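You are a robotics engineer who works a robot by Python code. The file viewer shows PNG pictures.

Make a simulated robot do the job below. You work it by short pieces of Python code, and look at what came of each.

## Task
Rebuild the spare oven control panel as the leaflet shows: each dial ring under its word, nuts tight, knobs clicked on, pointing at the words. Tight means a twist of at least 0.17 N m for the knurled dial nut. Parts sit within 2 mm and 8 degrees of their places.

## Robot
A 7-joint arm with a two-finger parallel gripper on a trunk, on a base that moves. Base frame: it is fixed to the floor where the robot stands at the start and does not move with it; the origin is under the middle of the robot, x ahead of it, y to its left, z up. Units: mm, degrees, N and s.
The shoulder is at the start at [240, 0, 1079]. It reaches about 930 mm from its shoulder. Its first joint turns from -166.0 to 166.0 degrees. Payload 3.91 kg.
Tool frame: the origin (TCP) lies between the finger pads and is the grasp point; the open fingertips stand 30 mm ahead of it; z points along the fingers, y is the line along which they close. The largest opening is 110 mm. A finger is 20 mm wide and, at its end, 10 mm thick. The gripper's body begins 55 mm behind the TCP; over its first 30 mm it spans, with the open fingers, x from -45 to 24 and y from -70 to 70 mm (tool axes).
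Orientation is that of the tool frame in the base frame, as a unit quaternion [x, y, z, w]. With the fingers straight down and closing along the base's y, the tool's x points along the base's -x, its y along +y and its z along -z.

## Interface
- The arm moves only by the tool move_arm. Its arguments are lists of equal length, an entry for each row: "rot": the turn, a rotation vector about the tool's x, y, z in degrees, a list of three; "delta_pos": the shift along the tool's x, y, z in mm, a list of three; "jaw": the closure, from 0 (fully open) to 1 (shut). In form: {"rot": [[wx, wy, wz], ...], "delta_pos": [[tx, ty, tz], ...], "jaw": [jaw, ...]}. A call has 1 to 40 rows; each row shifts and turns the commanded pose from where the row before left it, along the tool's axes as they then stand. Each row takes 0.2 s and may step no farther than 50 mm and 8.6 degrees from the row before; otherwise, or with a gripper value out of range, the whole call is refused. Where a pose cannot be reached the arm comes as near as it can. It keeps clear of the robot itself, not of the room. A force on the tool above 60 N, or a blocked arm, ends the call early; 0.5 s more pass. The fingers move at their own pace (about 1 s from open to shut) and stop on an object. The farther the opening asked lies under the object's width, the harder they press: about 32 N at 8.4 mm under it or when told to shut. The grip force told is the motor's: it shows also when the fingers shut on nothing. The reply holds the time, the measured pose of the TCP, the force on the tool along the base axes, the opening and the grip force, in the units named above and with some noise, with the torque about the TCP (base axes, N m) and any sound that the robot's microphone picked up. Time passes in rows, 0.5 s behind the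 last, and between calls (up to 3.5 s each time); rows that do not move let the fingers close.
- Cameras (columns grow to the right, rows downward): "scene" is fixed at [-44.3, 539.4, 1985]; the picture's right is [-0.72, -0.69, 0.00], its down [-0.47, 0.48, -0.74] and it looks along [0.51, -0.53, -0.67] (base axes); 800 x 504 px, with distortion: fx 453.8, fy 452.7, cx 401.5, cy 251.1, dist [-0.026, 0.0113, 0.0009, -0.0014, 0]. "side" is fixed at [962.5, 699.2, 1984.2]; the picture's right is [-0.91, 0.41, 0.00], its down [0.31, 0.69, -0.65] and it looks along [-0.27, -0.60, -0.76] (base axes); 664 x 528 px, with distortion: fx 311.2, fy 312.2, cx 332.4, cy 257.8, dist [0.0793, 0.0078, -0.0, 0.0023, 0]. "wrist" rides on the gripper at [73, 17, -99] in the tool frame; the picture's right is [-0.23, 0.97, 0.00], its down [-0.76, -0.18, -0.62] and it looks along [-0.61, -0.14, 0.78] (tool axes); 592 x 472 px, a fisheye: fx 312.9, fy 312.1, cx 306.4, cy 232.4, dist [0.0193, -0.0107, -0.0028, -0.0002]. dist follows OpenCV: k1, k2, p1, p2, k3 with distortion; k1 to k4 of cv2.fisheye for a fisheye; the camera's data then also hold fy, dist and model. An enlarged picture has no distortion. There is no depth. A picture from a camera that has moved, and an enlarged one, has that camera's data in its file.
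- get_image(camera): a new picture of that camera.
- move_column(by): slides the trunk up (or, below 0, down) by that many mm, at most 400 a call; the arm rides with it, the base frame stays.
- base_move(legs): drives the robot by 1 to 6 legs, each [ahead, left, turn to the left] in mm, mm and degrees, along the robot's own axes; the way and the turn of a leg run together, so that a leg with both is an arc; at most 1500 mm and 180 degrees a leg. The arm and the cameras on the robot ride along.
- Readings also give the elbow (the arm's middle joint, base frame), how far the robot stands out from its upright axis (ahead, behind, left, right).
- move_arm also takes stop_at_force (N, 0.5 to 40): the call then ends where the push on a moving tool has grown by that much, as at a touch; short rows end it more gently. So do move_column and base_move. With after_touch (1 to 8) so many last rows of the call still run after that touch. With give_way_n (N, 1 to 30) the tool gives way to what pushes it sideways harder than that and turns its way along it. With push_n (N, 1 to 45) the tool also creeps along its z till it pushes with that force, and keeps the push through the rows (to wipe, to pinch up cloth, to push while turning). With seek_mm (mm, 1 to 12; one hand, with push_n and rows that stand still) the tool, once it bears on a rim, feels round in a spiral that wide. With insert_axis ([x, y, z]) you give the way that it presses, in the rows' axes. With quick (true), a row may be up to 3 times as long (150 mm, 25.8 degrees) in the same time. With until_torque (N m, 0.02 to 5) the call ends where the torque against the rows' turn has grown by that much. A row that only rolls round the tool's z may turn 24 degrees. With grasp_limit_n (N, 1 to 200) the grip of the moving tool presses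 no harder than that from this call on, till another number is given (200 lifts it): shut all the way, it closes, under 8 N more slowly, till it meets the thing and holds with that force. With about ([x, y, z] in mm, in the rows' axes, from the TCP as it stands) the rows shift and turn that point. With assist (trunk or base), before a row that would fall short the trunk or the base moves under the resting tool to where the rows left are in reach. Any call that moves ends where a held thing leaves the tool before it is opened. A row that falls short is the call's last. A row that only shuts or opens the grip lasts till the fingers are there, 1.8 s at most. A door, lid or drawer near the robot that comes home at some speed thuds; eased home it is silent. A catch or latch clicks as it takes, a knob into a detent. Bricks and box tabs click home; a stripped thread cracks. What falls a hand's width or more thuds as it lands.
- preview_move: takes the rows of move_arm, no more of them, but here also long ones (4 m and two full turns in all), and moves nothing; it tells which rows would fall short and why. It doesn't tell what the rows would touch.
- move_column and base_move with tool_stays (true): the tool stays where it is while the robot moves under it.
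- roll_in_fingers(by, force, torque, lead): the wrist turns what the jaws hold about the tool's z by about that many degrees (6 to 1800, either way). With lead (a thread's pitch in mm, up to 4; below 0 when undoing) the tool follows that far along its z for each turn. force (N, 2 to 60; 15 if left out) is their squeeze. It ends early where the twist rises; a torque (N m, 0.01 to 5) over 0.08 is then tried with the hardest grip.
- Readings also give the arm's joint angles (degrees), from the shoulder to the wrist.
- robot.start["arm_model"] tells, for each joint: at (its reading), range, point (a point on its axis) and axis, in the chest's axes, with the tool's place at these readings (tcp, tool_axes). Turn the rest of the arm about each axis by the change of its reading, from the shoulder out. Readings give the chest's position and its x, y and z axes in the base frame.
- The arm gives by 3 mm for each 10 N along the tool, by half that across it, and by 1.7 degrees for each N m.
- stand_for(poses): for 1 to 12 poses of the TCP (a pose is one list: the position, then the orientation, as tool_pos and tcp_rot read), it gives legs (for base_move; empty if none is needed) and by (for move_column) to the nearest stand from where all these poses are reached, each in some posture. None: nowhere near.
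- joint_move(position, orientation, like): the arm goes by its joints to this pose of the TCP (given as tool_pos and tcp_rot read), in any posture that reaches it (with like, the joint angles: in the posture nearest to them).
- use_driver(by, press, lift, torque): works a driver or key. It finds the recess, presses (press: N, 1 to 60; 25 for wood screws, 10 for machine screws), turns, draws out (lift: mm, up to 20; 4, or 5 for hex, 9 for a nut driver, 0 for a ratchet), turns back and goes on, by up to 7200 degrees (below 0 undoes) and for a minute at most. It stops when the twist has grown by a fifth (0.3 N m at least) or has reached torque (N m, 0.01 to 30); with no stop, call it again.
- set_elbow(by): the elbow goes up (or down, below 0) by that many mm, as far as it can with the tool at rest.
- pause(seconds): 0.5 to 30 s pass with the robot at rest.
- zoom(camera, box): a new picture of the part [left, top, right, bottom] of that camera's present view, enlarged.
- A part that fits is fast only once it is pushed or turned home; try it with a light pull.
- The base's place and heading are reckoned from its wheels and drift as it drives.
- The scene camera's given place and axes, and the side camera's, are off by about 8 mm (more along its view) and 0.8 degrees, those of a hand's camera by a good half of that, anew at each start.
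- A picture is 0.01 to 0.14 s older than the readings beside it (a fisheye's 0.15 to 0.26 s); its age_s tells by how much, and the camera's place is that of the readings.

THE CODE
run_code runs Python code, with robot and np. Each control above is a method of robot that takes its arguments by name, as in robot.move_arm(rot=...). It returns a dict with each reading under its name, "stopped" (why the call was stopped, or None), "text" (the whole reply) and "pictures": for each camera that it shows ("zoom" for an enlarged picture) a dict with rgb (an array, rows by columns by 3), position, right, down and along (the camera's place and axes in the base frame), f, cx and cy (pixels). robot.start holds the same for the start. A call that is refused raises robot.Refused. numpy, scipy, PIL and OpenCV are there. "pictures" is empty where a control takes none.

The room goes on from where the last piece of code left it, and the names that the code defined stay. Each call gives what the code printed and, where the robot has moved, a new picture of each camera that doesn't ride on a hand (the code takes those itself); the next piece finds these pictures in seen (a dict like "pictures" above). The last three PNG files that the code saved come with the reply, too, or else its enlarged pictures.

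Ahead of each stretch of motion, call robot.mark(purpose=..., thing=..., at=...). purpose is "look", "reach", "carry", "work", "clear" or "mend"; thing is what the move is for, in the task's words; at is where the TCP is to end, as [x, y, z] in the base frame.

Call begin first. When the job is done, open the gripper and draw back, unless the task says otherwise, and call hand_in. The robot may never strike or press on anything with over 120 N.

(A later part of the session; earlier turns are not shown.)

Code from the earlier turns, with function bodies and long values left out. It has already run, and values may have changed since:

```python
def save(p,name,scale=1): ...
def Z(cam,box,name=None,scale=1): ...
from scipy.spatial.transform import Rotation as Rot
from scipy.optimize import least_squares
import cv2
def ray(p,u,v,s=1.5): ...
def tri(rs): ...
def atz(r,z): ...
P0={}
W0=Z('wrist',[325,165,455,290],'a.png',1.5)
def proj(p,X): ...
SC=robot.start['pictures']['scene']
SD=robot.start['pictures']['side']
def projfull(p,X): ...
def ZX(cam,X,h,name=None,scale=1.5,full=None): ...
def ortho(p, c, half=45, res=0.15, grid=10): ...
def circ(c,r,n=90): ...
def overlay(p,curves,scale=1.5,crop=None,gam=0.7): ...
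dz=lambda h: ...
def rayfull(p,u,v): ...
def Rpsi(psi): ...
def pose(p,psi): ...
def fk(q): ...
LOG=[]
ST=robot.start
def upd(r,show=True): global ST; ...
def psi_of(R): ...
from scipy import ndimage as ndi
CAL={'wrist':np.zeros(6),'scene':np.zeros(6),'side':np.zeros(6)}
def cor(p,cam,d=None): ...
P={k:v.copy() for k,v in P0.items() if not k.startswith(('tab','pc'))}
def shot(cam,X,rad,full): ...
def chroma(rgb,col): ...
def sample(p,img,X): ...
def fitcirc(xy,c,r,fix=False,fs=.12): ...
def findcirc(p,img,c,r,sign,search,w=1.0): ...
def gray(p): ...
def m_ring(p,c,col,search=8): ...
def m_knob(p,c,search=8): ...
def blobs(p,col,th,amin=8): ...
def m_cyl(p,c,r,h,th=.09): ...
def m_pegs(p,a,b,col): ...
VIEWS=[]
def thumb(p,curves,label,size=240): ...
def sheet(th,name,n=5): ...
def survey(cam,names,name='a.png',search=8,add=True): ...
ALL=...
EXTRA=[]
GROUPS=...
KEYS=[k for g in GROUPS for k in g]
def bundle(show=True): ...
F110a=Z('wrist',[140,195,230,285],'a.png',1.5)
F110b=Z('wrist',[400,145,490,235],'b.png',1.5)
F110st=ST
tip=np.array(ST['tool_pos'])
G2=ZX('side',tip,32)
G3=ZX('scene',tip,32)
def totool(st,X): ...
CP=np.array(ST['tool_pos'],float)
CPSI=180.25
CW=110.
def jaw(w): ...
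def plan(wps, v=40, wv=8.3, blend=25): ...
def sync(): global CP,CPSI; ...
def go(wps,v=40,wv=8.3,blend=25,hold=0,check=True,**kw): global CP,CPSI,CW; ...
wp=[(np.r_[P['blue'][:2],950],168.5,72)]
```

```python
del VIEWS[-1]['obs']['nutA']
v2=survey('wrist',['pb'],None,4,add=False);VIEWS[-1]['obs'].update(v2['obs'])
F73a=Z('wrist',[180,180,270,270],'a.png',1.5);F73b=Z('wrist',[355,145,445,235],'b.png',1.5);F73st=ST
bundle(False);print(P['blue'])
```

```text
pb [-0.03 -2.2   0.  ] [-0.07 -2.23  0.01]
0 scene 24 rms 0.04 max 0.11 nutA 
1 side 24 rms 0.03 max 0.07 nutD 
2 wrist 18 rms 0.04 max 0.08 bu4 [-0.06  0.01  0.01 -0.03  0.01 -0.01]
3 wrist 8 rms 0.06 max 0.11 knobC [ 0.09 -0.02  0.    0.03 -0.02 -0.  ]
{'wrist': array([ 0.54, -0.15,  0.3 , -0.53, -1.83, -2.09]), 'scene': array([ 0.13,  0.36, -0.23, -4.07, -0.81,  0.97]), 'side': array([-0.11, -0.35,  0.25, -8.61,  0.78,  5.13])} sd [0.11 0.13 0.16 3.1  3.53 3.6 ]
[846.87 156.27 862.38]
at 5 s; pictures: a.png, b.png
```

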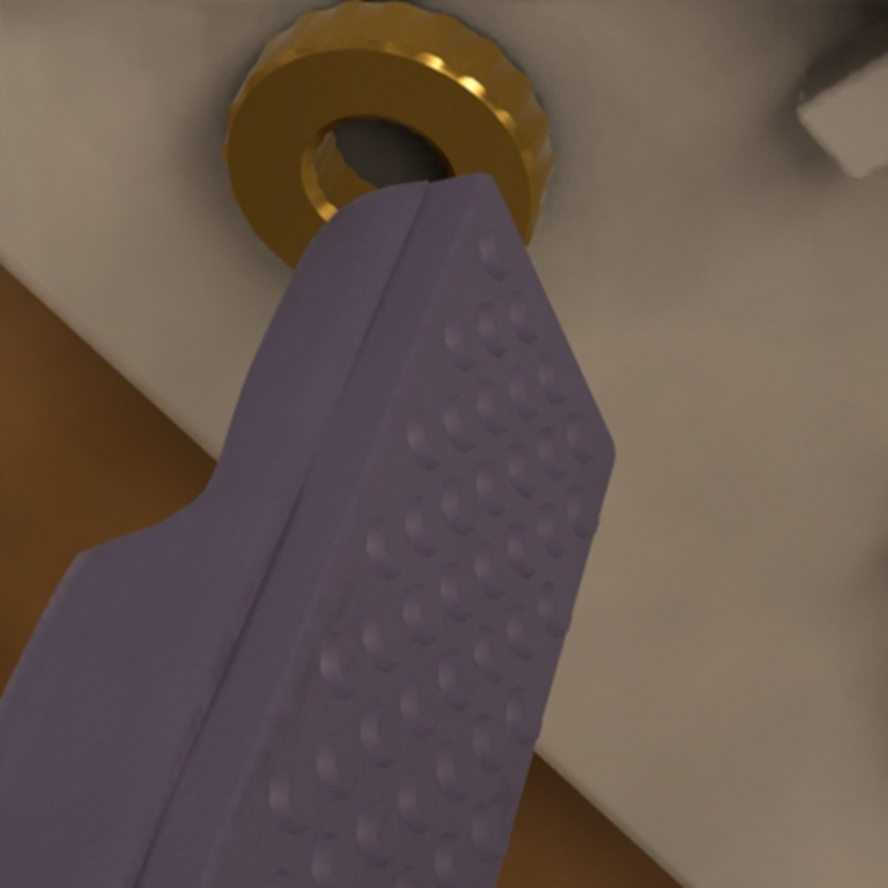

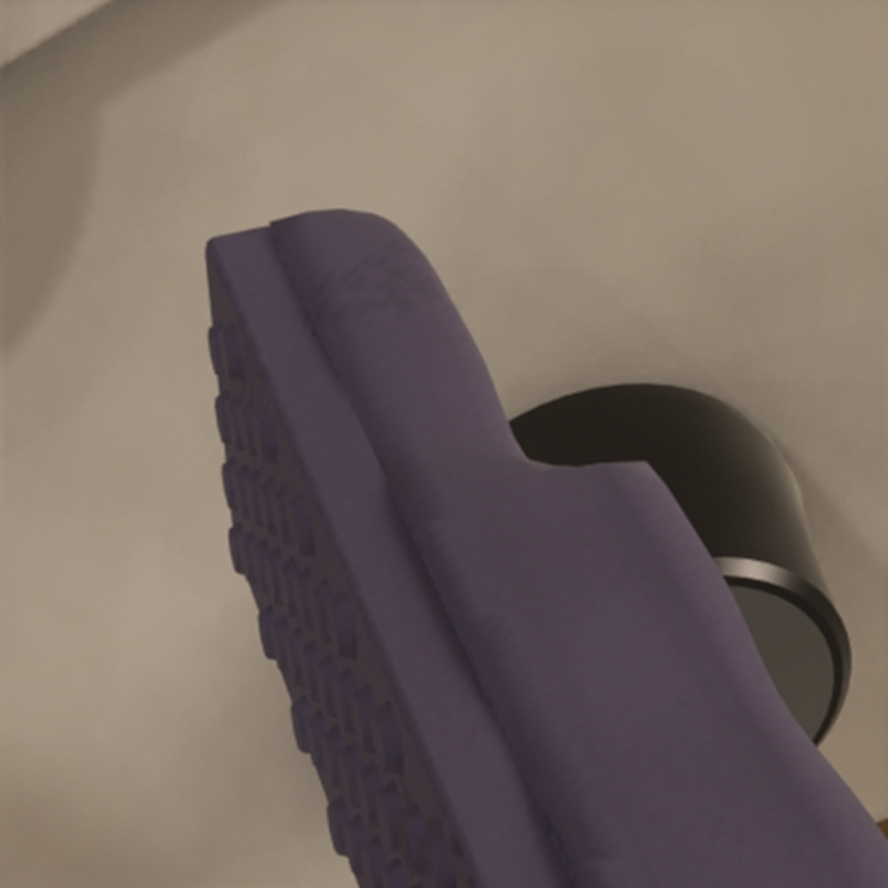

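```python
FO=[(F110a,F110st,(576,119),1,-1),(F110a,F110st,(712,366),-1,-1),(F110b,F110st,(137,218),1,1),(F110b,F110st,(140,497),-1,1),
    (F73a,F73st,(491,173),1,-1),(F73a,F73st,(617,452),-1,-1),(F73b,F73st,(206,240),1,1),
    (F110a,F110st,(522,128),1,-1),(F110b,F110st,(197,201),1,1),(F73a,F73st,(428,181),1,-1),(F73b,F73st,(269,222),1,1)]
for p,st in ((F110a,F110st),(F73a,F73st),(W0,robot.start)):
    Ri=Rot.from_quat(st['tcp_rot']).inv();print(totool(st,p['position']),Ri.apply(p['right'])*100,Ri.apply(p['along'])*100)
def tooln(p,st):
    Ri=Rot.from_quat(st['tcp_rot']).inv();q={k:p[k] for k in('f','cx','cy')};q['position']=totool(st,p['position'])
    for k in('right','down','along'): q[k]=Ri.apply(p[k])
    return q
FT=[(tooln(p,st),st['grip_width'],uv,sx,sy) for p,st,uv,sx,sy in FO]
def fpts(d): return np.array([atz(ray(cor(q,'wrist',d),*uv),30) for q,w,uv,sx,sy in FT])
print(fpts(CAL['wrist']))
def fing(C,X):
    F=fpts(C['wrist'])
    return np.array([F[:6,0].mean()/.4,(F[:4,1].sum()+F[4,1]+F[6,1])/6/.2,((F[2,1]-F[0,1]+F[3,1]-F[1,1])/2-110.6)/.7])
EXTRA[:]=[fing];bundle();print(fpts(CAL['wrist']))
def fingers(st,w=None):
    w=w or st['grip_width'];R=Rot.from_quat(st['tcp_rot']);out=[]
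    for s in(-1,1):
        c=np.array([[10,w/2,30],[-10,w/2,30],[-10,w/2+10,30],[10,w/2+10,30],[10,w/2,30]])*[1,s,1]
        out.append(R.apply(np.vstack([np.linspace(c[i],c[i+1],8) for i in range(4)]))+st['tool_pos'])
    return out
def both(X,curves,name,rad=55,crop=330,sc=(1.5,2)):
    a=shot('scene',X,rad,cor(SC,'scene'));b=shot('side',X,rad,cor(SD,'side'))
    save(np.hstack([overlay(a,curves,sc[0],crop),overlay(b,curves,sc[1],crop)]),name);return a,b
both(np.array(ST['tool_pos'])-dz(30),fingers(ST),'a.png');
```

```text
[ 72.73  17.29 -98.9 ] [-22.72  97.38   0.19] [-60.7  -14.31  78.17]
[ 73.59  15.85 -99.95] [-23.01  97.32   0.29] [-60.65 -14.57  78.16]
[ 72.9   16.9  -98.93] [-22.71  97.38  -0.15] [-60.66 -14.02  78.25]
[[  8.62 -56.62  30.  ]
 [-10.3  -56.62  30.  ]
 [  8.23  52.74  30.  ]
 [-10.73  52.66  30.  ]
 [  8.95 -40.65  30.  ]
 [-10.12 -40.85  30.  ]
 [  8.62  33.06  30.  ]
 [  8.79 -60.01  30.  ]
 [  8.48  56.1   30.  ]
 [  9.27 -44.12  30.  ]
 [  8.87  36.34  30.  ]]
0 scene 24 rms 0.04 max 0.11 nutA 
1 side 24 rms 0.03 max 0.08 nutD 
2 wrist 18 rms 0.04 max 0.08 bu4 [-0.07  0.01  0.01 -0.02  0.05 -0.  ]
3 wrist 8 rms 0.06 max 0.11 knobC [ 0.09 -0.02 -0.    0.01 -0.05  0.  ]
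{'wrist': array([ 0.52, -0.1 ,  0.27,  1.67, -2.81, -4.6 ]), 'scene': array([ 0.15,  0.3 , -0.23, -3.58,  0.34, -3.25]), 'side': array([-0.13, -0.39,  0.23, -5.72,  0.97,  1.55])} sd [0.11 0.11 0.13 0.38 0.44 0.97]
bu1 [719.91 155.09 901.21] [0.71 0.45 0.93]
bu2 [702.46 235.12 901.2 ] [0.75 0.46 0.93]
bu3 [685.01 315.15 901.18] [0.83 0.49 0.93]
bu4 [667.61 395.19 901.2 ] [0.93 0.55 0.93]
blue [845.81 159.26 863.5 ] [0.73 0.47 0.92]
red [820.85 335.58 863.48] [0.86 0.5  0.92]
green [940.13 121.31 855.67] [0.78 0.59 0.94]
yellow [873.91 480.84 855.64] [1.12 0.63 0.95]
nutA [855.16  83.56 857.91] [0.75 0.5  0.93]
nutB [817.55  75.03 857.98] [0.73 0.48 0.92]
nutC [770.65  50.58 857.89] [0.74 0.47 0.93]
nutD [899.96 399.86 857.98] [1.01 0.61 0.94]
knobA [927.09 222.17 874.38] [0.81 0.58 0.93]
knobB [796.86 241.67 874.29] [0.76 0.44 0.91]
knobC [904.84 320.09 874.42] [0.89 0.57 0.93]
knobD [777.04 486.59 874.33] [1.1  0.58 0.93]
[[  9.57 -54.64  30.  ]
 [ -9.56 -54.63  30.  ]
 [  9.25  55.87  30.  ]
 [ -9.92  55.81  30.  ]
 [  9.9  -38.47  30.  ]
 [ -9.37 -38.67  30.  ]
 [  9.62  36.    30.  ]
 [  9.74 -58.06  30.  ]
 [  9.51  59.26  30.  ]
 [ 10.23 -41.98  30.  ]
 [  9.88  39.32  30.  ]]
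at 5 s; pictures: a.png
```

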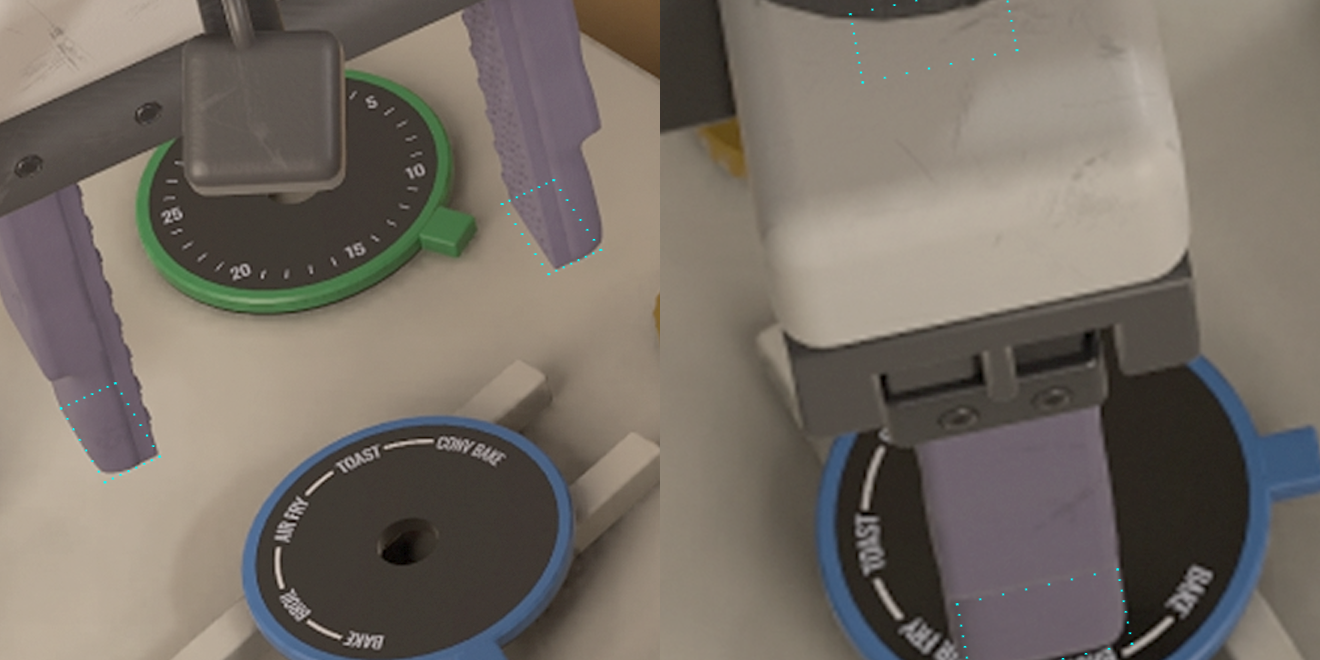

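```python
print(VIEWS[-1]['raw']['position'])
for k,p in VIEWS[-1]['pics'].items(): print(k,p['position'],p['age_s'])
print(v2['raw']['position'],F73a['position'],F73b['position'])
q=robot.get_image(camera='wrist');print(q['taken'],q['pictures']['wrist']['position'])
NR=np.array([-.2271,.9738,0]);NA=np.array([-.6068,-.1416,.7821]);NR/=np.linalg.norm(NR);NA-=NR*(NA@NR);NA/=np.linalg.norm(NA)
NM=np.c_[NR,np.cross(NA,NR),NA];NP=np.array([72.85,17.0,-98.92])
def toolof(p):
    q=cor(p,'wrist',np.zeros(6));R=np.c_[q['right'],q['down'],q['along']]@NM.T
    return dict(tool_pos=q['position']-R@NP,tcp_rot=Rot.from_matrix(R).as_quat(),grip_width=ST['grip_width'])
def now(show=True):
    t=toolof(robot.get_image(camera='wrist')['pictures']['wrist']);R=Rot.from_quat(t['tcp_rot']);t['psi']=CPSI+(psi_of(R)-CPSI+180)%360-180
    if show: print('now',t['tool_pos'],'psi %.2f'%t['psi'],'tilt',np.degrees(R.as_matrix()[:2,2]),'vs cmd',t['tool_pos']-CP)
    return t
t=now()
for q,*_ in FT: q.update(position=NP,right=NM[:,0],down=NM[:,1],along=NM[:,2])
bundle();print(fpts(CAL['wrist']))
both(t['tool_pos']-dz(30),fingers(t),'a.png');
```

```text
[ 780.2  190.2 1051.1]
blue [ 779.14  190.77 1051.31] 0.198
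red [ 779.14  190.77 1051.31] 0.198
green [ 779.14  190.77 1051.31] 0.198
nutA [ 779.14  190.77 1051.31] 0.198
nutB [ 779.14  190.77 1051.31] 0.198
nutC [ 779.14  190.77 1051.31] 0.198
knobA [ 779.14  190.77 1051.31] 0.198
knobB [ 779.14  190.77 1051.31] 0.198
knobC [ 779.14  190.77 1051.31] 0.198
[ 780.2  190.2 1051.1] [ 780.2  190.2 1051.1] [ 780.2  190.2 1051.1]
 [ 780.2  190.2 1051.1]
now [848.21 159.01 952.19] psi 168.58 tilt [-0.02 -0.05] vs cmd [-1.19  0.4   2.19]
0 scene 24 rms 0.04 max 0.11 nutA 
1 side 24 rms 0.03 max 0.08 nutD 
2 wrist 18 rms 0.04 max 0.08 bu4 [-0.07  0.01  0.01 -0.02  0.04 -0.  ]
3 wrist 8 rms 0.06 max 0.11 knobC [ 0.09 -0.02 -0.    0.01 -0.04  0.  ]
{'wrist': array([ 0.53, -0.1 ,  0.27,  1.05, -2.63, -4.56]), 'scene': array([ 0.14,  0.31, -0.24, -3.25, -0.08, -2.69]), 'side': array([-0.13, -0.39,  0.22, -5.92,  0.59,  2.16])} sd [0.11 0.11 0.13 0.38 0.44 0.97]
bu1 [719.81 154.46 901.35] [0.71 0.45 0.93]
bu2 [702.37 234.47 901.34] [0.75 0.46 0.93]
bu3 [684.91 314.47 901.32] [0.83 0.49 0.93]
bu4 [667.52 394.5  901.35] [0.93 0.55 0.93]
blue [845.67 158.63 863.64] [0.73 0.47 0.92]
red [820.71 334.9  863.61] [0.86 0.5  0.92]
green [939.97 120.7  855.8 ] [0.77 0.59 0.94]
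yellow [873.74 480.13 855.76] [1.12 0.62 0.95]
nutA [855.03  82.96 858.05] [0.75 0.5  0.93]
nutB [817.43  74.42 858.12] [0.73 0.48 0.92]
nutC [770.54  49.98 858.03] [0.74 0.47 0.93]
nutD [899.79 399.17 858.11] [1.   0.61 0.94]
knobA [926.92 221.53 874.5 ] [0.81 0.58 0.93]
knobB [796.74 241.03 874.42] [0.75 0.44 0.91]
knobC [904.67 319.43 874.54] [0.89 0.57 0.93]
knobD [776.9  485.87 874.45] [1.09 0.58 0.93]
[[  9.74 -55.28  30.  ]
 [ -9.38 -55.26  30.  ]
 [  9.31  55.24  30.  ]
 [ -9.87  55.18  30.  ]
 [  9.58 -36.9   30.  ]
 [ -9.52 -37.03  30.  ]
 [  9.42  36.96  30.  ]
 [  9.91 -58.69  30.  ]
 [  9.58  58.64  30.  ]
 [  9.9  -40.38  30.  ]
 [  9.68  40.26  30.  ]]
at 5 s; pictures: a.png
```

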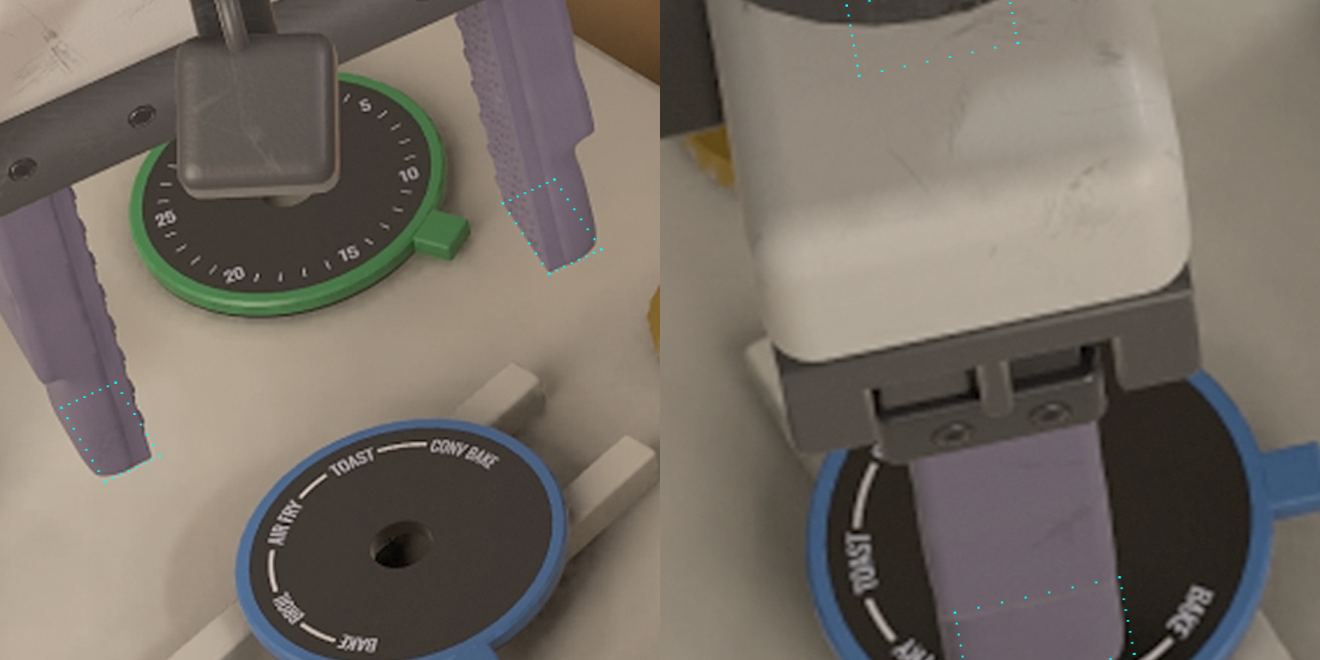

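```python
def syncnow():
    global CP,CPSI
    t=now(False);CP=t['tool_pos'].copy();CPSI=t['psi'];return t
syncnow()
b=P['blue']
robot.mark(purpose='reach',thing='blue dial ring',at=[b[0],b[1],890.0])
go([(np.r_[b[:2],915],168.7,72),(np.r_[b[:2],890.0],168.7,72)],v=8,stop_at_force=4)
t=now()
v=survey('wrist',['blue','green','nutB','knobB','nutA'],'a.png',3)
save(robot.get_image(camera='wrist')['pictures']['wrist'],'b.png',1.5)
both(t['tool_pos']-dz(30),fingers(t),'c.png');
```

```text
clock: 8.1
tool_pos: [845.8, 158.5, 889.9]
tcp_rot: [0.098, 0.995, 0.001, 0.001]
force: [-0.2, 0.5, 0.9]
ft_torque: [-0.07, -0.02, -0.01]
grip_width: 73.1
grip_force: 0.0
joint angles: [49.0, 92.6, -89.8, 103.2, -87.5, 89.5, -114.1]
elbow: [609.1, -115.5, 1095.9]
joints allow a turn about the tool's z of: [290.0, -50.0]
robot x, y, heading: [105.7, 134.1, 0.3]
chest position: [244.8, 133.6, 1079.3]
stopped in row 10: the force on the tool changed by as much as was asked; the commanded pose now lies on the row's line, as far along as the tool got
psi 168.75 zaxis [0.13 0.1 ]
rows 10 err [ 0.13 -0.13 -0.1 ] stopped stopped in row 10: the force on the tool changed by as much as was asked; the commanded pose now lies on the row's line, as far along as the tool got
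now [844.95 158.66 890.6 ] psi 168.51 tilt [0.02 0.02] vs cmd [-0.85  0.16  0.7 ]
blue [843.97 159.01 863.64] [-1.7   0.38  0.  ] {'r': 27.04, 'q': 1.0, 'ang': 168.8}
green [937.48 120.96 855.8 ] [-2.49  0.26  0.  ] {'r': 26.45, 'q': 0.51, 'ang': 205.1}
nutB [815.4   74.9  858.12] [-2.03  0.47  0.  ] {'r': 12.44, 'q': 1.0}
knobB [795.17 241.7  874.42] [-1.57  0.67  0.  ] {'r': 11.85, 'q': 0.98, 'ang': 343.6}
nutA [843.53  71.02 858.05] [-11.5  -11.93   0.  ] {'r': 19.93, 'q': 0.12}
at 8 s; pictures: scene, side, a.png, b.png, c.png
```

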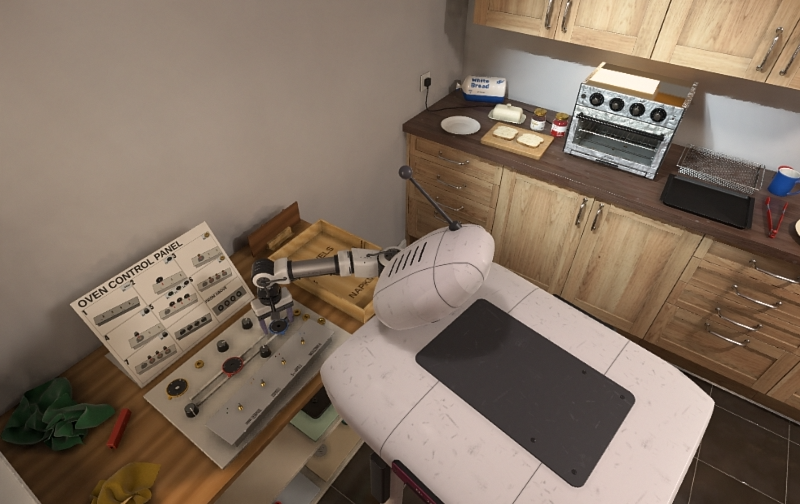

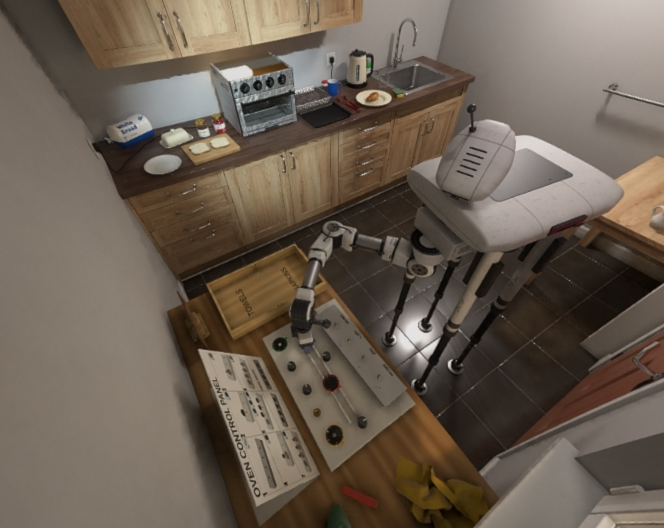

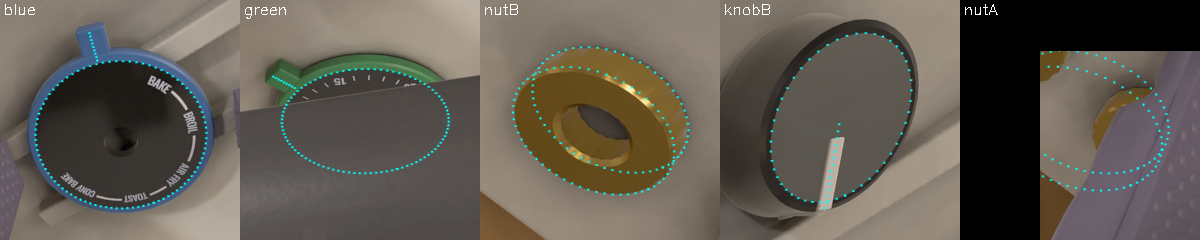

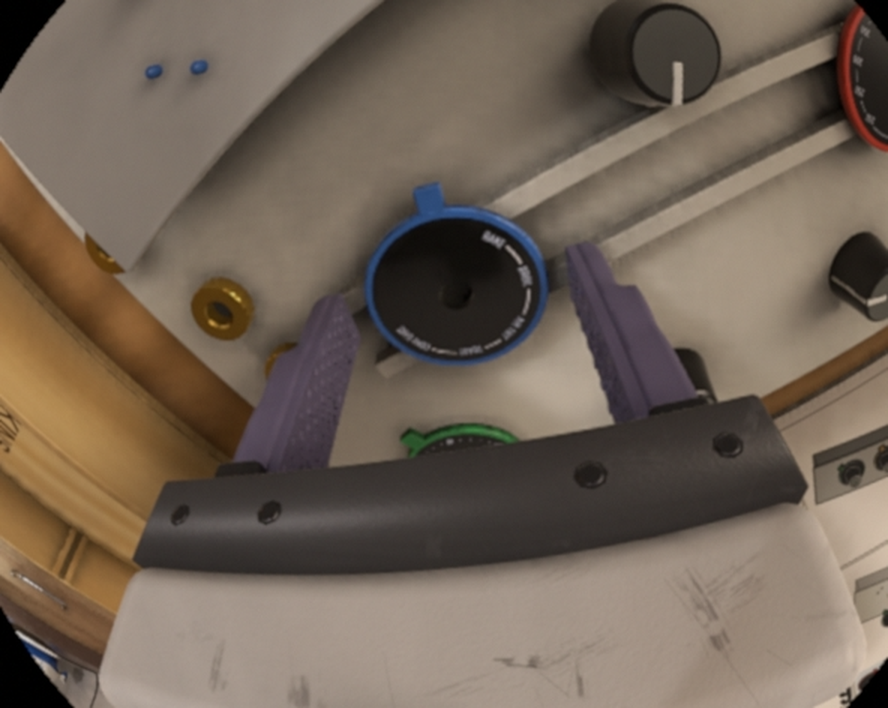

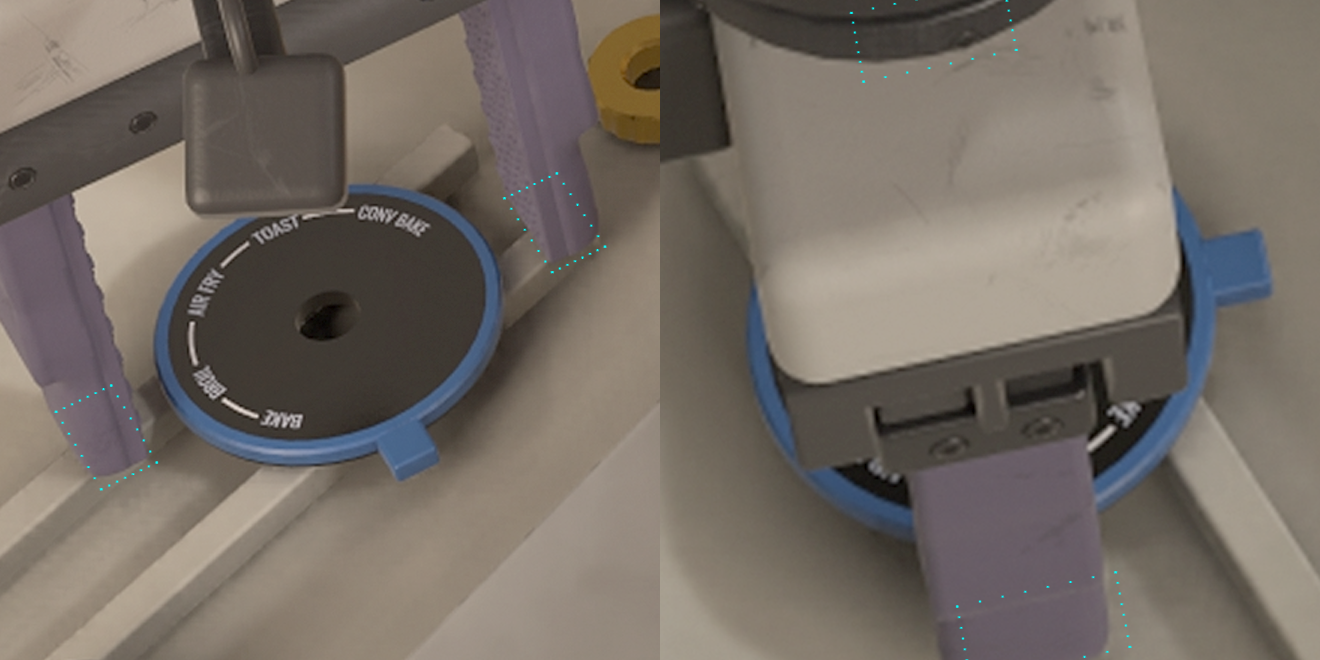

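```python
VIEWS.pop()
def grip(w,n=1,**kw):
    global CW
    CW=w
    return upd(robot.move_arm(rot=[[0,0,0]]*n,delta_pos=[[0,0,0]]*n,jaw=[jaw(w)]*n,**kw))
grip(49,3)
t=now()
def inhand(kind,z,name='a.png',col=None,search=3):
    raw=robot.get_image(camera='wrist')['pictures']['wrist'];t=toolof(raw);full=cor(raw,'wrist')
    X=t['tool_pos']-dz(z)
    if kind=='ring': p=shot('wrist',X,42,full);c,i,cv=m_ring(p,X,col,search)
    elif kind=='knob': p=shot('wrist',X,24,full);c,i,cv=m_knob(p,X,search)
    else: p=shot('wrist',X,22,full);c,i,cv=m_cyl(p,X,12.4,7.3)
    o=totool(t,c);i['rel']=(i.get('ang',0)-psi_of(Rot.from_quat(t['tcp_rot']))+180)%360-180
    print('in hand',o,{a:round(float(b),2) for a,b in i.items()})
    if name: save(overlay(p,cv,1.3),name)
    return o,i
o,i=inhand('ring',26,col='b')
```

```text
clock: 9.5
tool_pos: [845.8, 158.4, 889.9]
tcp_rot: [0.098, 0.995, 0.0, 0.0]
force: [-0.2, 0.1, 0.0]
mean force: [-0.06, 0.12, 0.06]
ft_torque: [0.03, 0.01, 0.02]
grip_width: 56.5
grip_force: 25.3
joint angles: [49.0, 92.6, -89.8, 103.3, -87.5, 89.5, -114.1]
elbow: [609.1, -115.5, 1095.9]
joints allow a turn about the tool's z of: [290.0, -50.0]
robot x, y, heading: [105.7, 134.1, 0.3]
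chest position: [244.9, 133.6, 1079.3]
psi 168.75 zaxis [0. 0.]
now [844.93 158.55 890.59] psi 168.51 tilt [0.02 0.01] vs cmd [-0.87  0.05  0.69]
in hand [ 1.62 -0.11 26.  ] {'r': 26.82, 'q': 1.0, 'ang': 168.6, 'rel': 0.09}
at 10 s; pictures: scene, side, a.png
```

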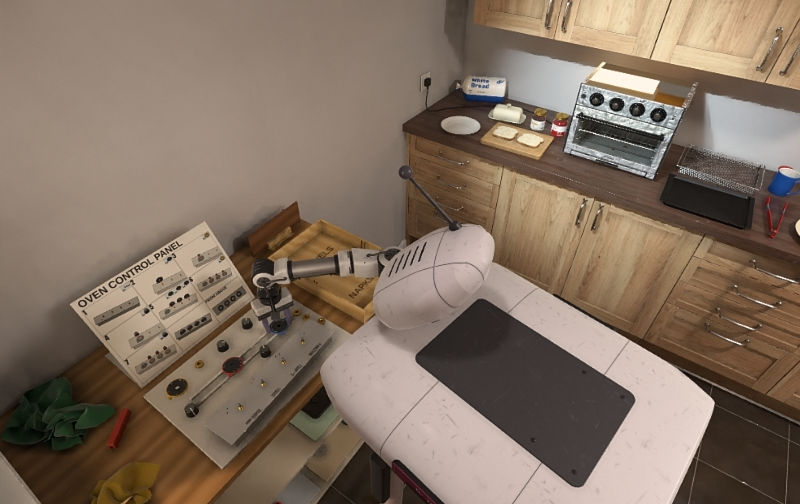

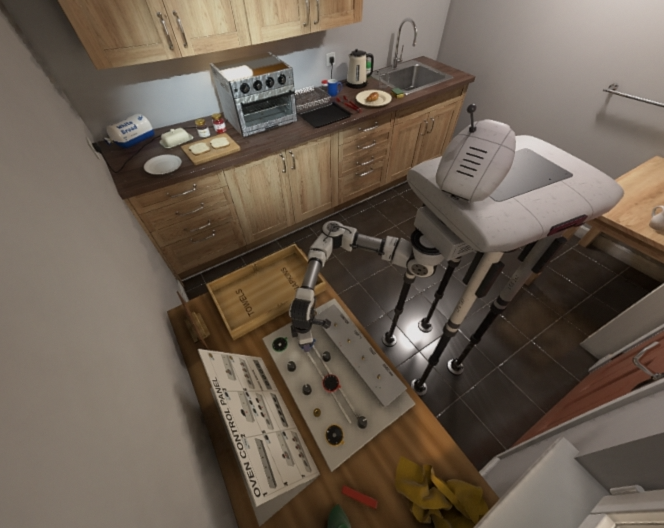

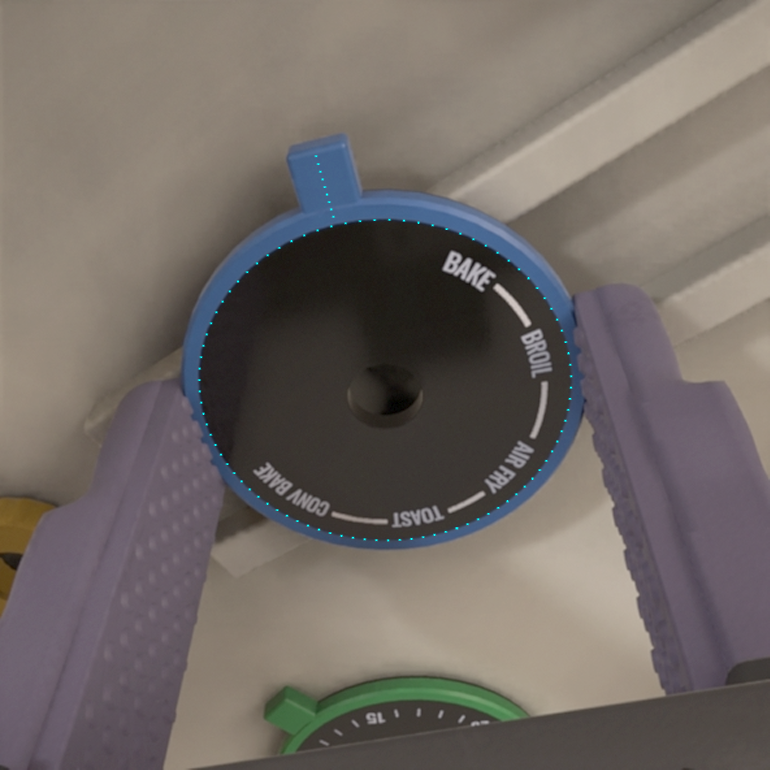

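```python
def ang(v): return np.degrees(np.arctan2(v[1],v[0]))
ROW=ang(P['bu4']-P['bu1']);print('row',ROW)
for i,k in zip('1234',('pb','pr','py','pg')):
    m=(P[k+'1']+P[k+'2'])/2-P['bu'+i];print(k,ang(m),np.linalg.norm(m[:2]),m[2],np.linalg.norm(P[k+'1']-P[k+'2']))
syncnow()
def over(c,psi,o,z): return np.r_[(np.array(c)-Rpsi(psi).apply([o[0],o[1],0]))[:2],z]
tg=over(P['bu1'],-32.7,[1.1,-.2],953)
robot.mark(purpose='carry',thing='blue dial ring',at=[tg[0],tg[1],920.5])
wp=[(np.r_[CP[:2],965],CPSI-25,49),(tg+dz(14),-20,49),(tg,-32.7,49)]
wp.insert(0,(CP+dz(12),CPSI,49))
print(robot.preview_move(**plan(wp,v=25)[0])['text'])
go(wp,v=25)
t=now()
o,i=inhand('ring',26.9,col='b',name=None)
v=survey('wrist',['pb','pr','bu2','nutA','nutB','nutC'],'a.png',4)
save(robot.get_image(camera='wrist')['pictures']['wrist'],'b.png',1.5)
both(t['tool_pos']-dz(40),fingers(t),'c.png');
```

```text
row 102.29139530007829
pb -32.724004170386394 33.71773423924626 -9.267170036843481 12.389128717764487
pr -2.6747061990528573 33.73581585956889 -9.276661466377504 12.380254762968166
py 27.331899210817046 33.78029208019421 -9.246148076129884 12.37782417032987
pg 57.368317427546174 33.783012283240716 -9.305689966031423 12.383065690713337
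every row is in reach
clock: 15.3
tool_pos: [719.7, 153.8, 952.9]
tcp_rot: [0.96, -0.279, 0.002, 0.0]
force: [0.0, 0.8, -0.9]
ft_torque: [-0.03, 0.04, 0.0]
grip_width: 56.5
grip_force: 25.6
joint angles: [62.8, 108.6, -85.9, 127.1, -72.8, 82.1, 96.4]
elbow: [531.5, -150.2, 1197.3]
joints allow a turn about the tool's z of: [80.0, -270.0]
robot x, y, heading: [105.7, 134.1, 0.3]
chest position: [244.9, 133.5, 1079.6]
psi -32.41 zaxis [ 0.22 -0.06]
rows 27 err [ 0.92 -1.09 -0.1 ] stopped None
now [719.9  152.19 954.48] psi -32.38 tilt [0.12 0.01] vs cmd [ 1.11 -2.7   1.48]
in hand [ 1.09 -0.27 26.9 ] {'r': 27.03, 'q': 1.0, 'ang': 327.8, 'rel': 0.18}
pb failed TypeError('cannot unpack non-iterable NoneType object')
pr failed TypeError('cannot unpack non-iterable NoneType object')
bu2 [698.76 232.55 901.34] [-3.61 -1.92  0.  ] {'r': 2.49, 'q': 0.33}
nutA failed TypeError("'NoneType' object is not subscriptable")
nutB failed TypeError("'NoneType' object is not subscriptable")
nutC failed TypeError("'NoneType' object is not subscriptable")
at 15 s; pictures: scene, side, a.png, b.png, c.png
```

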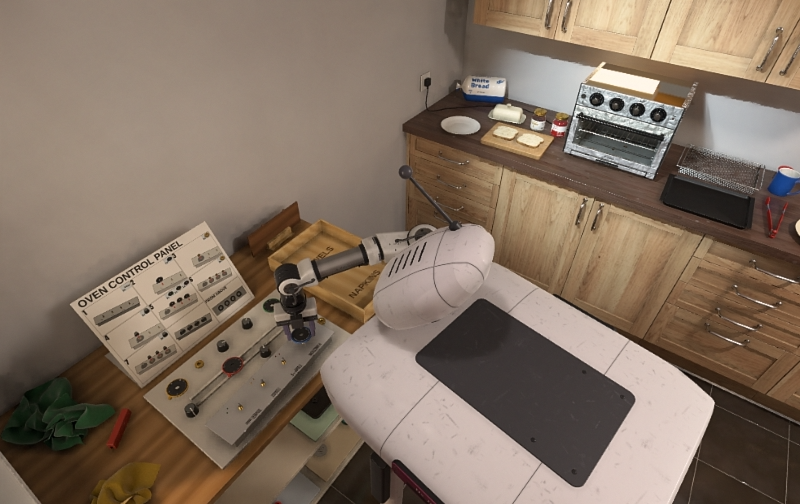

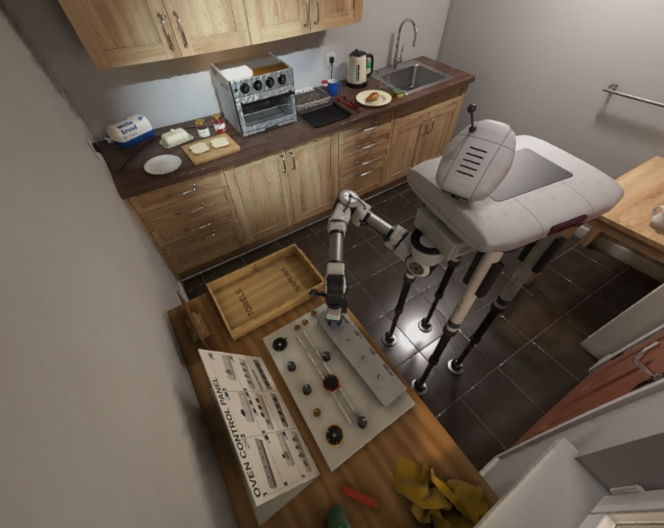

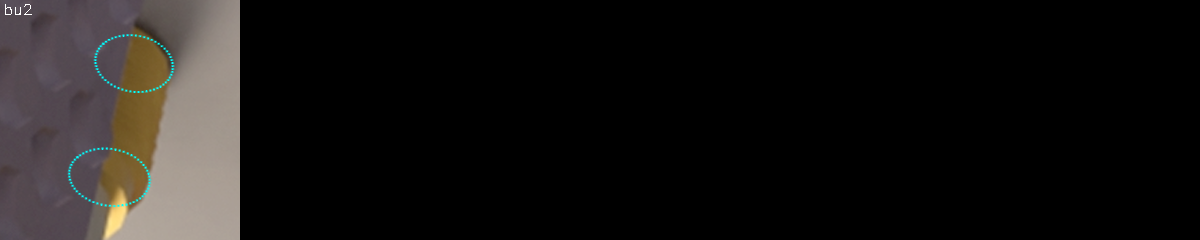

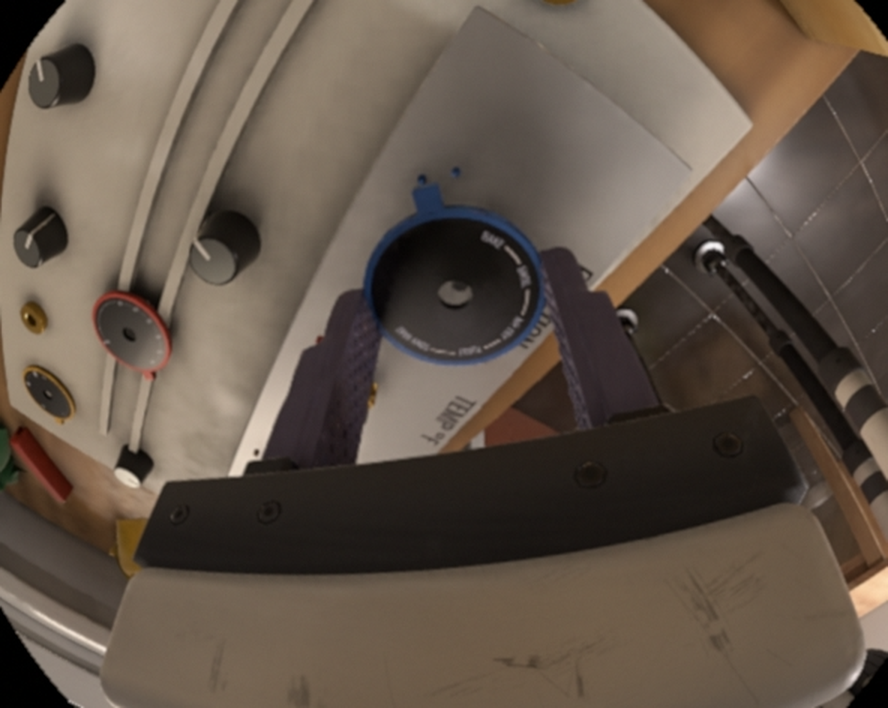

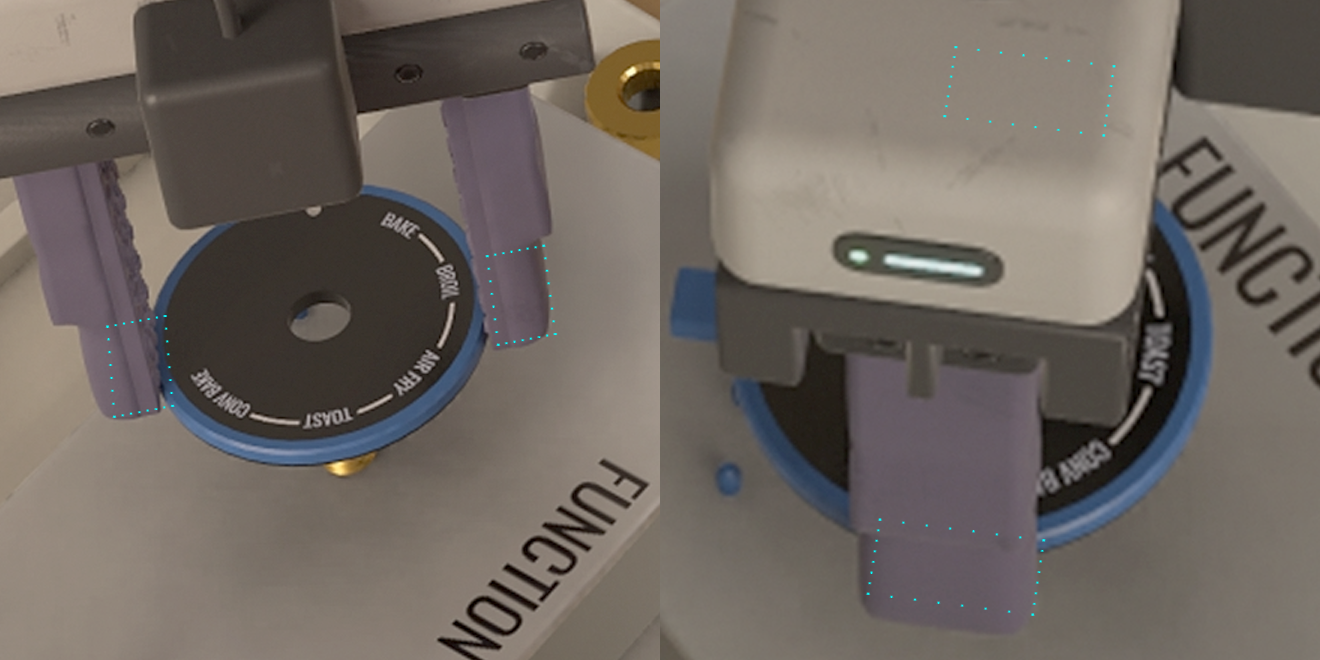

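```python
VIEWS.pop()
def m_peg1(p,a,col,search):
    px=p['f']/((a-p['position'])@p['along'])
    B=[x.mean(0) for x in blobs(p,col,.085,(px**2)*6) if len(x)<px**2*25]
    C=[atz(ray(p,*u,1),a[2]) for u in B];c=min(C,key=lambda c:np.linalg.norm(c-a))
    assert np.linalg.norm(c-a)<search+1
    return c
def addpegs(V,names,search=4):
    full=cor(robot.get_image(camera=V['cam'])['pictures'][V['cam']],V['cam']);M=np.c_[full['right'],full['down'],full['along']];th=[]
    for k in names:
        try:
            p=shot(V['cam'],P[k],6+search,full);c=m_peg1(p,P[k],k[1],search)
            d=M.T@(c-full['position']);V['obs'][k]=d/np.linalg.norm(d);V['at'][k]=c;th.append(thumb(p,[circ(c,1.6,12),circ(c,4,4)],k));print(k,c-P[k])
        except Exception as ex: print(k,'no')
    return th
def pnp(V,sr=.15):
    q=cor(V['raw'],'wrist');t=toolof(V['raw']);ks=list(V['obs']);D=np.array([V['obs'][k] for k in ks]);X=np.array([P[k] for k in ks]);M=np.c_[q['right'],q['down'],q['along']]
    sg=np.array([.25 if k[:2]=='bu' else .12 for k in ks])
    def f(x):
        R=Rot.from_rotvec(np.radians(x[:3])).as_matrix();o=t['tool_pos']+x[3:]+R@(q['position']-t['tool_pos'])
        return np.r_[x[:3]/sr,x[3:]/1.5,(np.cross((X-o)@(R@M),D)/sg[:,None]).ravel()]
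    x=least_squares(f,np.zeros(6)).x;s=least_squares(f,x,loss='cauchy',f_scale=2);x=s.x
    e=np.linalg.norm(f(x)[6:].reshape(-1,3),axis=1)*sg
    R=Rot.from_rotvec(np.radians(x[:3]))*Rot.from_quat(t['tcp_rot'])
    T=dict(tool_pos=t['tool_pos']+x[3:],tcp_rot=R.as_quat(),grip_width=ST['grip_width'],psi=CPSI+(psi_of(R)-CPSI+180)%360-180)
    print('pnp',x,'sd',np.sqrt(np.diag(np.linalg.inv(s.jac.T@s.jac)))[3:],dict(zip(ks,np.round(e,2).tolist())))
    print('true tool',T['tool_pos'],'psi %.2f'%T['psi'],'tilt',np.degrees(R.as_matrix()[:2,2]),'minus reading',T['tool_pos']-ST['tool_pos'])
    V['T']=T;V['st']=dict(LOG[-1]);return T
LV=[]
def locate(names,pegs=(),name='a.png',search=4):
    V=survey('wrist',names,name,search,add=False);addpegs(V,pegs,search);LV.append(V);return pnp(V)
def toworld(T,o): return T['tool_pos']+Rot.from_quat(T['tcp_rot']).apply(o)
T=locate(['knobA','knobB','knobC','red','nutD','yellow'],['pb1','pb2'])
c=toworld(T,o);print('ring',c,c-P['bu1'])
a,b=both(T['tool_pos']-dz(40),fingers(T)+[circ(c,27)],'c.png')
print('scene',m_ring(a,c,'b',2)[:2],'side',m_ring(b,c,'b',0)[:2])
p=shot('wrist',c,48,cor(robot.get_image(camera='wrist')['pictures']['wrist'],'wrist'));save(p,'b.png',1.5)
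```

```text
knobA [925.72 218.2  874.5 ] [-1.21 -3.34  0.  ] {'r': 11.7, 'q': 0.9, 'ang': 323.3}
knobB [795.6  239.69 874.42] [-1.14 -1.34  0.  ] {'r': 11.83, 'q': 0.99, 'ang': 344.0}
knobC [904.65 316.73 874.54] [-0.02 -2.7   0.  ] {'r': 11.77, 'q': 0.96, 'ang': 263.4}
red [820.79 333.44 863.61] [ 0.07 -1.46  0.  ] {'r': 27.03, 'q': 0.99, 'ang': 134.0}
nutD [900.56 396.6  858.11] [ 0.77 -2.57  0.  ] {'r': 12.4, 'q': 0.85}
yellow [875.51 478.03 855.76] [ 1.77 -2.1   0.  ] {'r': 26.91, 'q': 1.0, 'ang': 118.8}
pb1 [-2.66 -1.16  0.  ]
pb2 no
pnp [ 0.01 -0.15  0.68  2.05  1.05 -0.9 ] sd [0.16 0.12 0.31] {'knobA': 0.08, 'knobB': 0.05, 'knobC': 0.03, 'red': 0.07, 'nutD': 0.07, 'yellow': 0.03, 'pb1': 0.03}
true tool [721.94 153.24 953.58] psi -31.71 tilt [0.27 0.02] minus reading [ 2.24 -0.56  0.68]
ring [723.14 152.9  926.68] [ 3.33 -1.56 25.33]
scene (array([722.64, 152.46, 926.68]), {'r': np.float64(27.09), 'q': np.float64(0.9), 'ang': np.float64(66.9)}) side (array([723.15, 152.46, 926.68]), {'r': np.float64(27.02), 'q': np.float64(0.47), 'ang': np.float64(328.5)})
at 15 s; pictures: a.png, c.png, b.png
```

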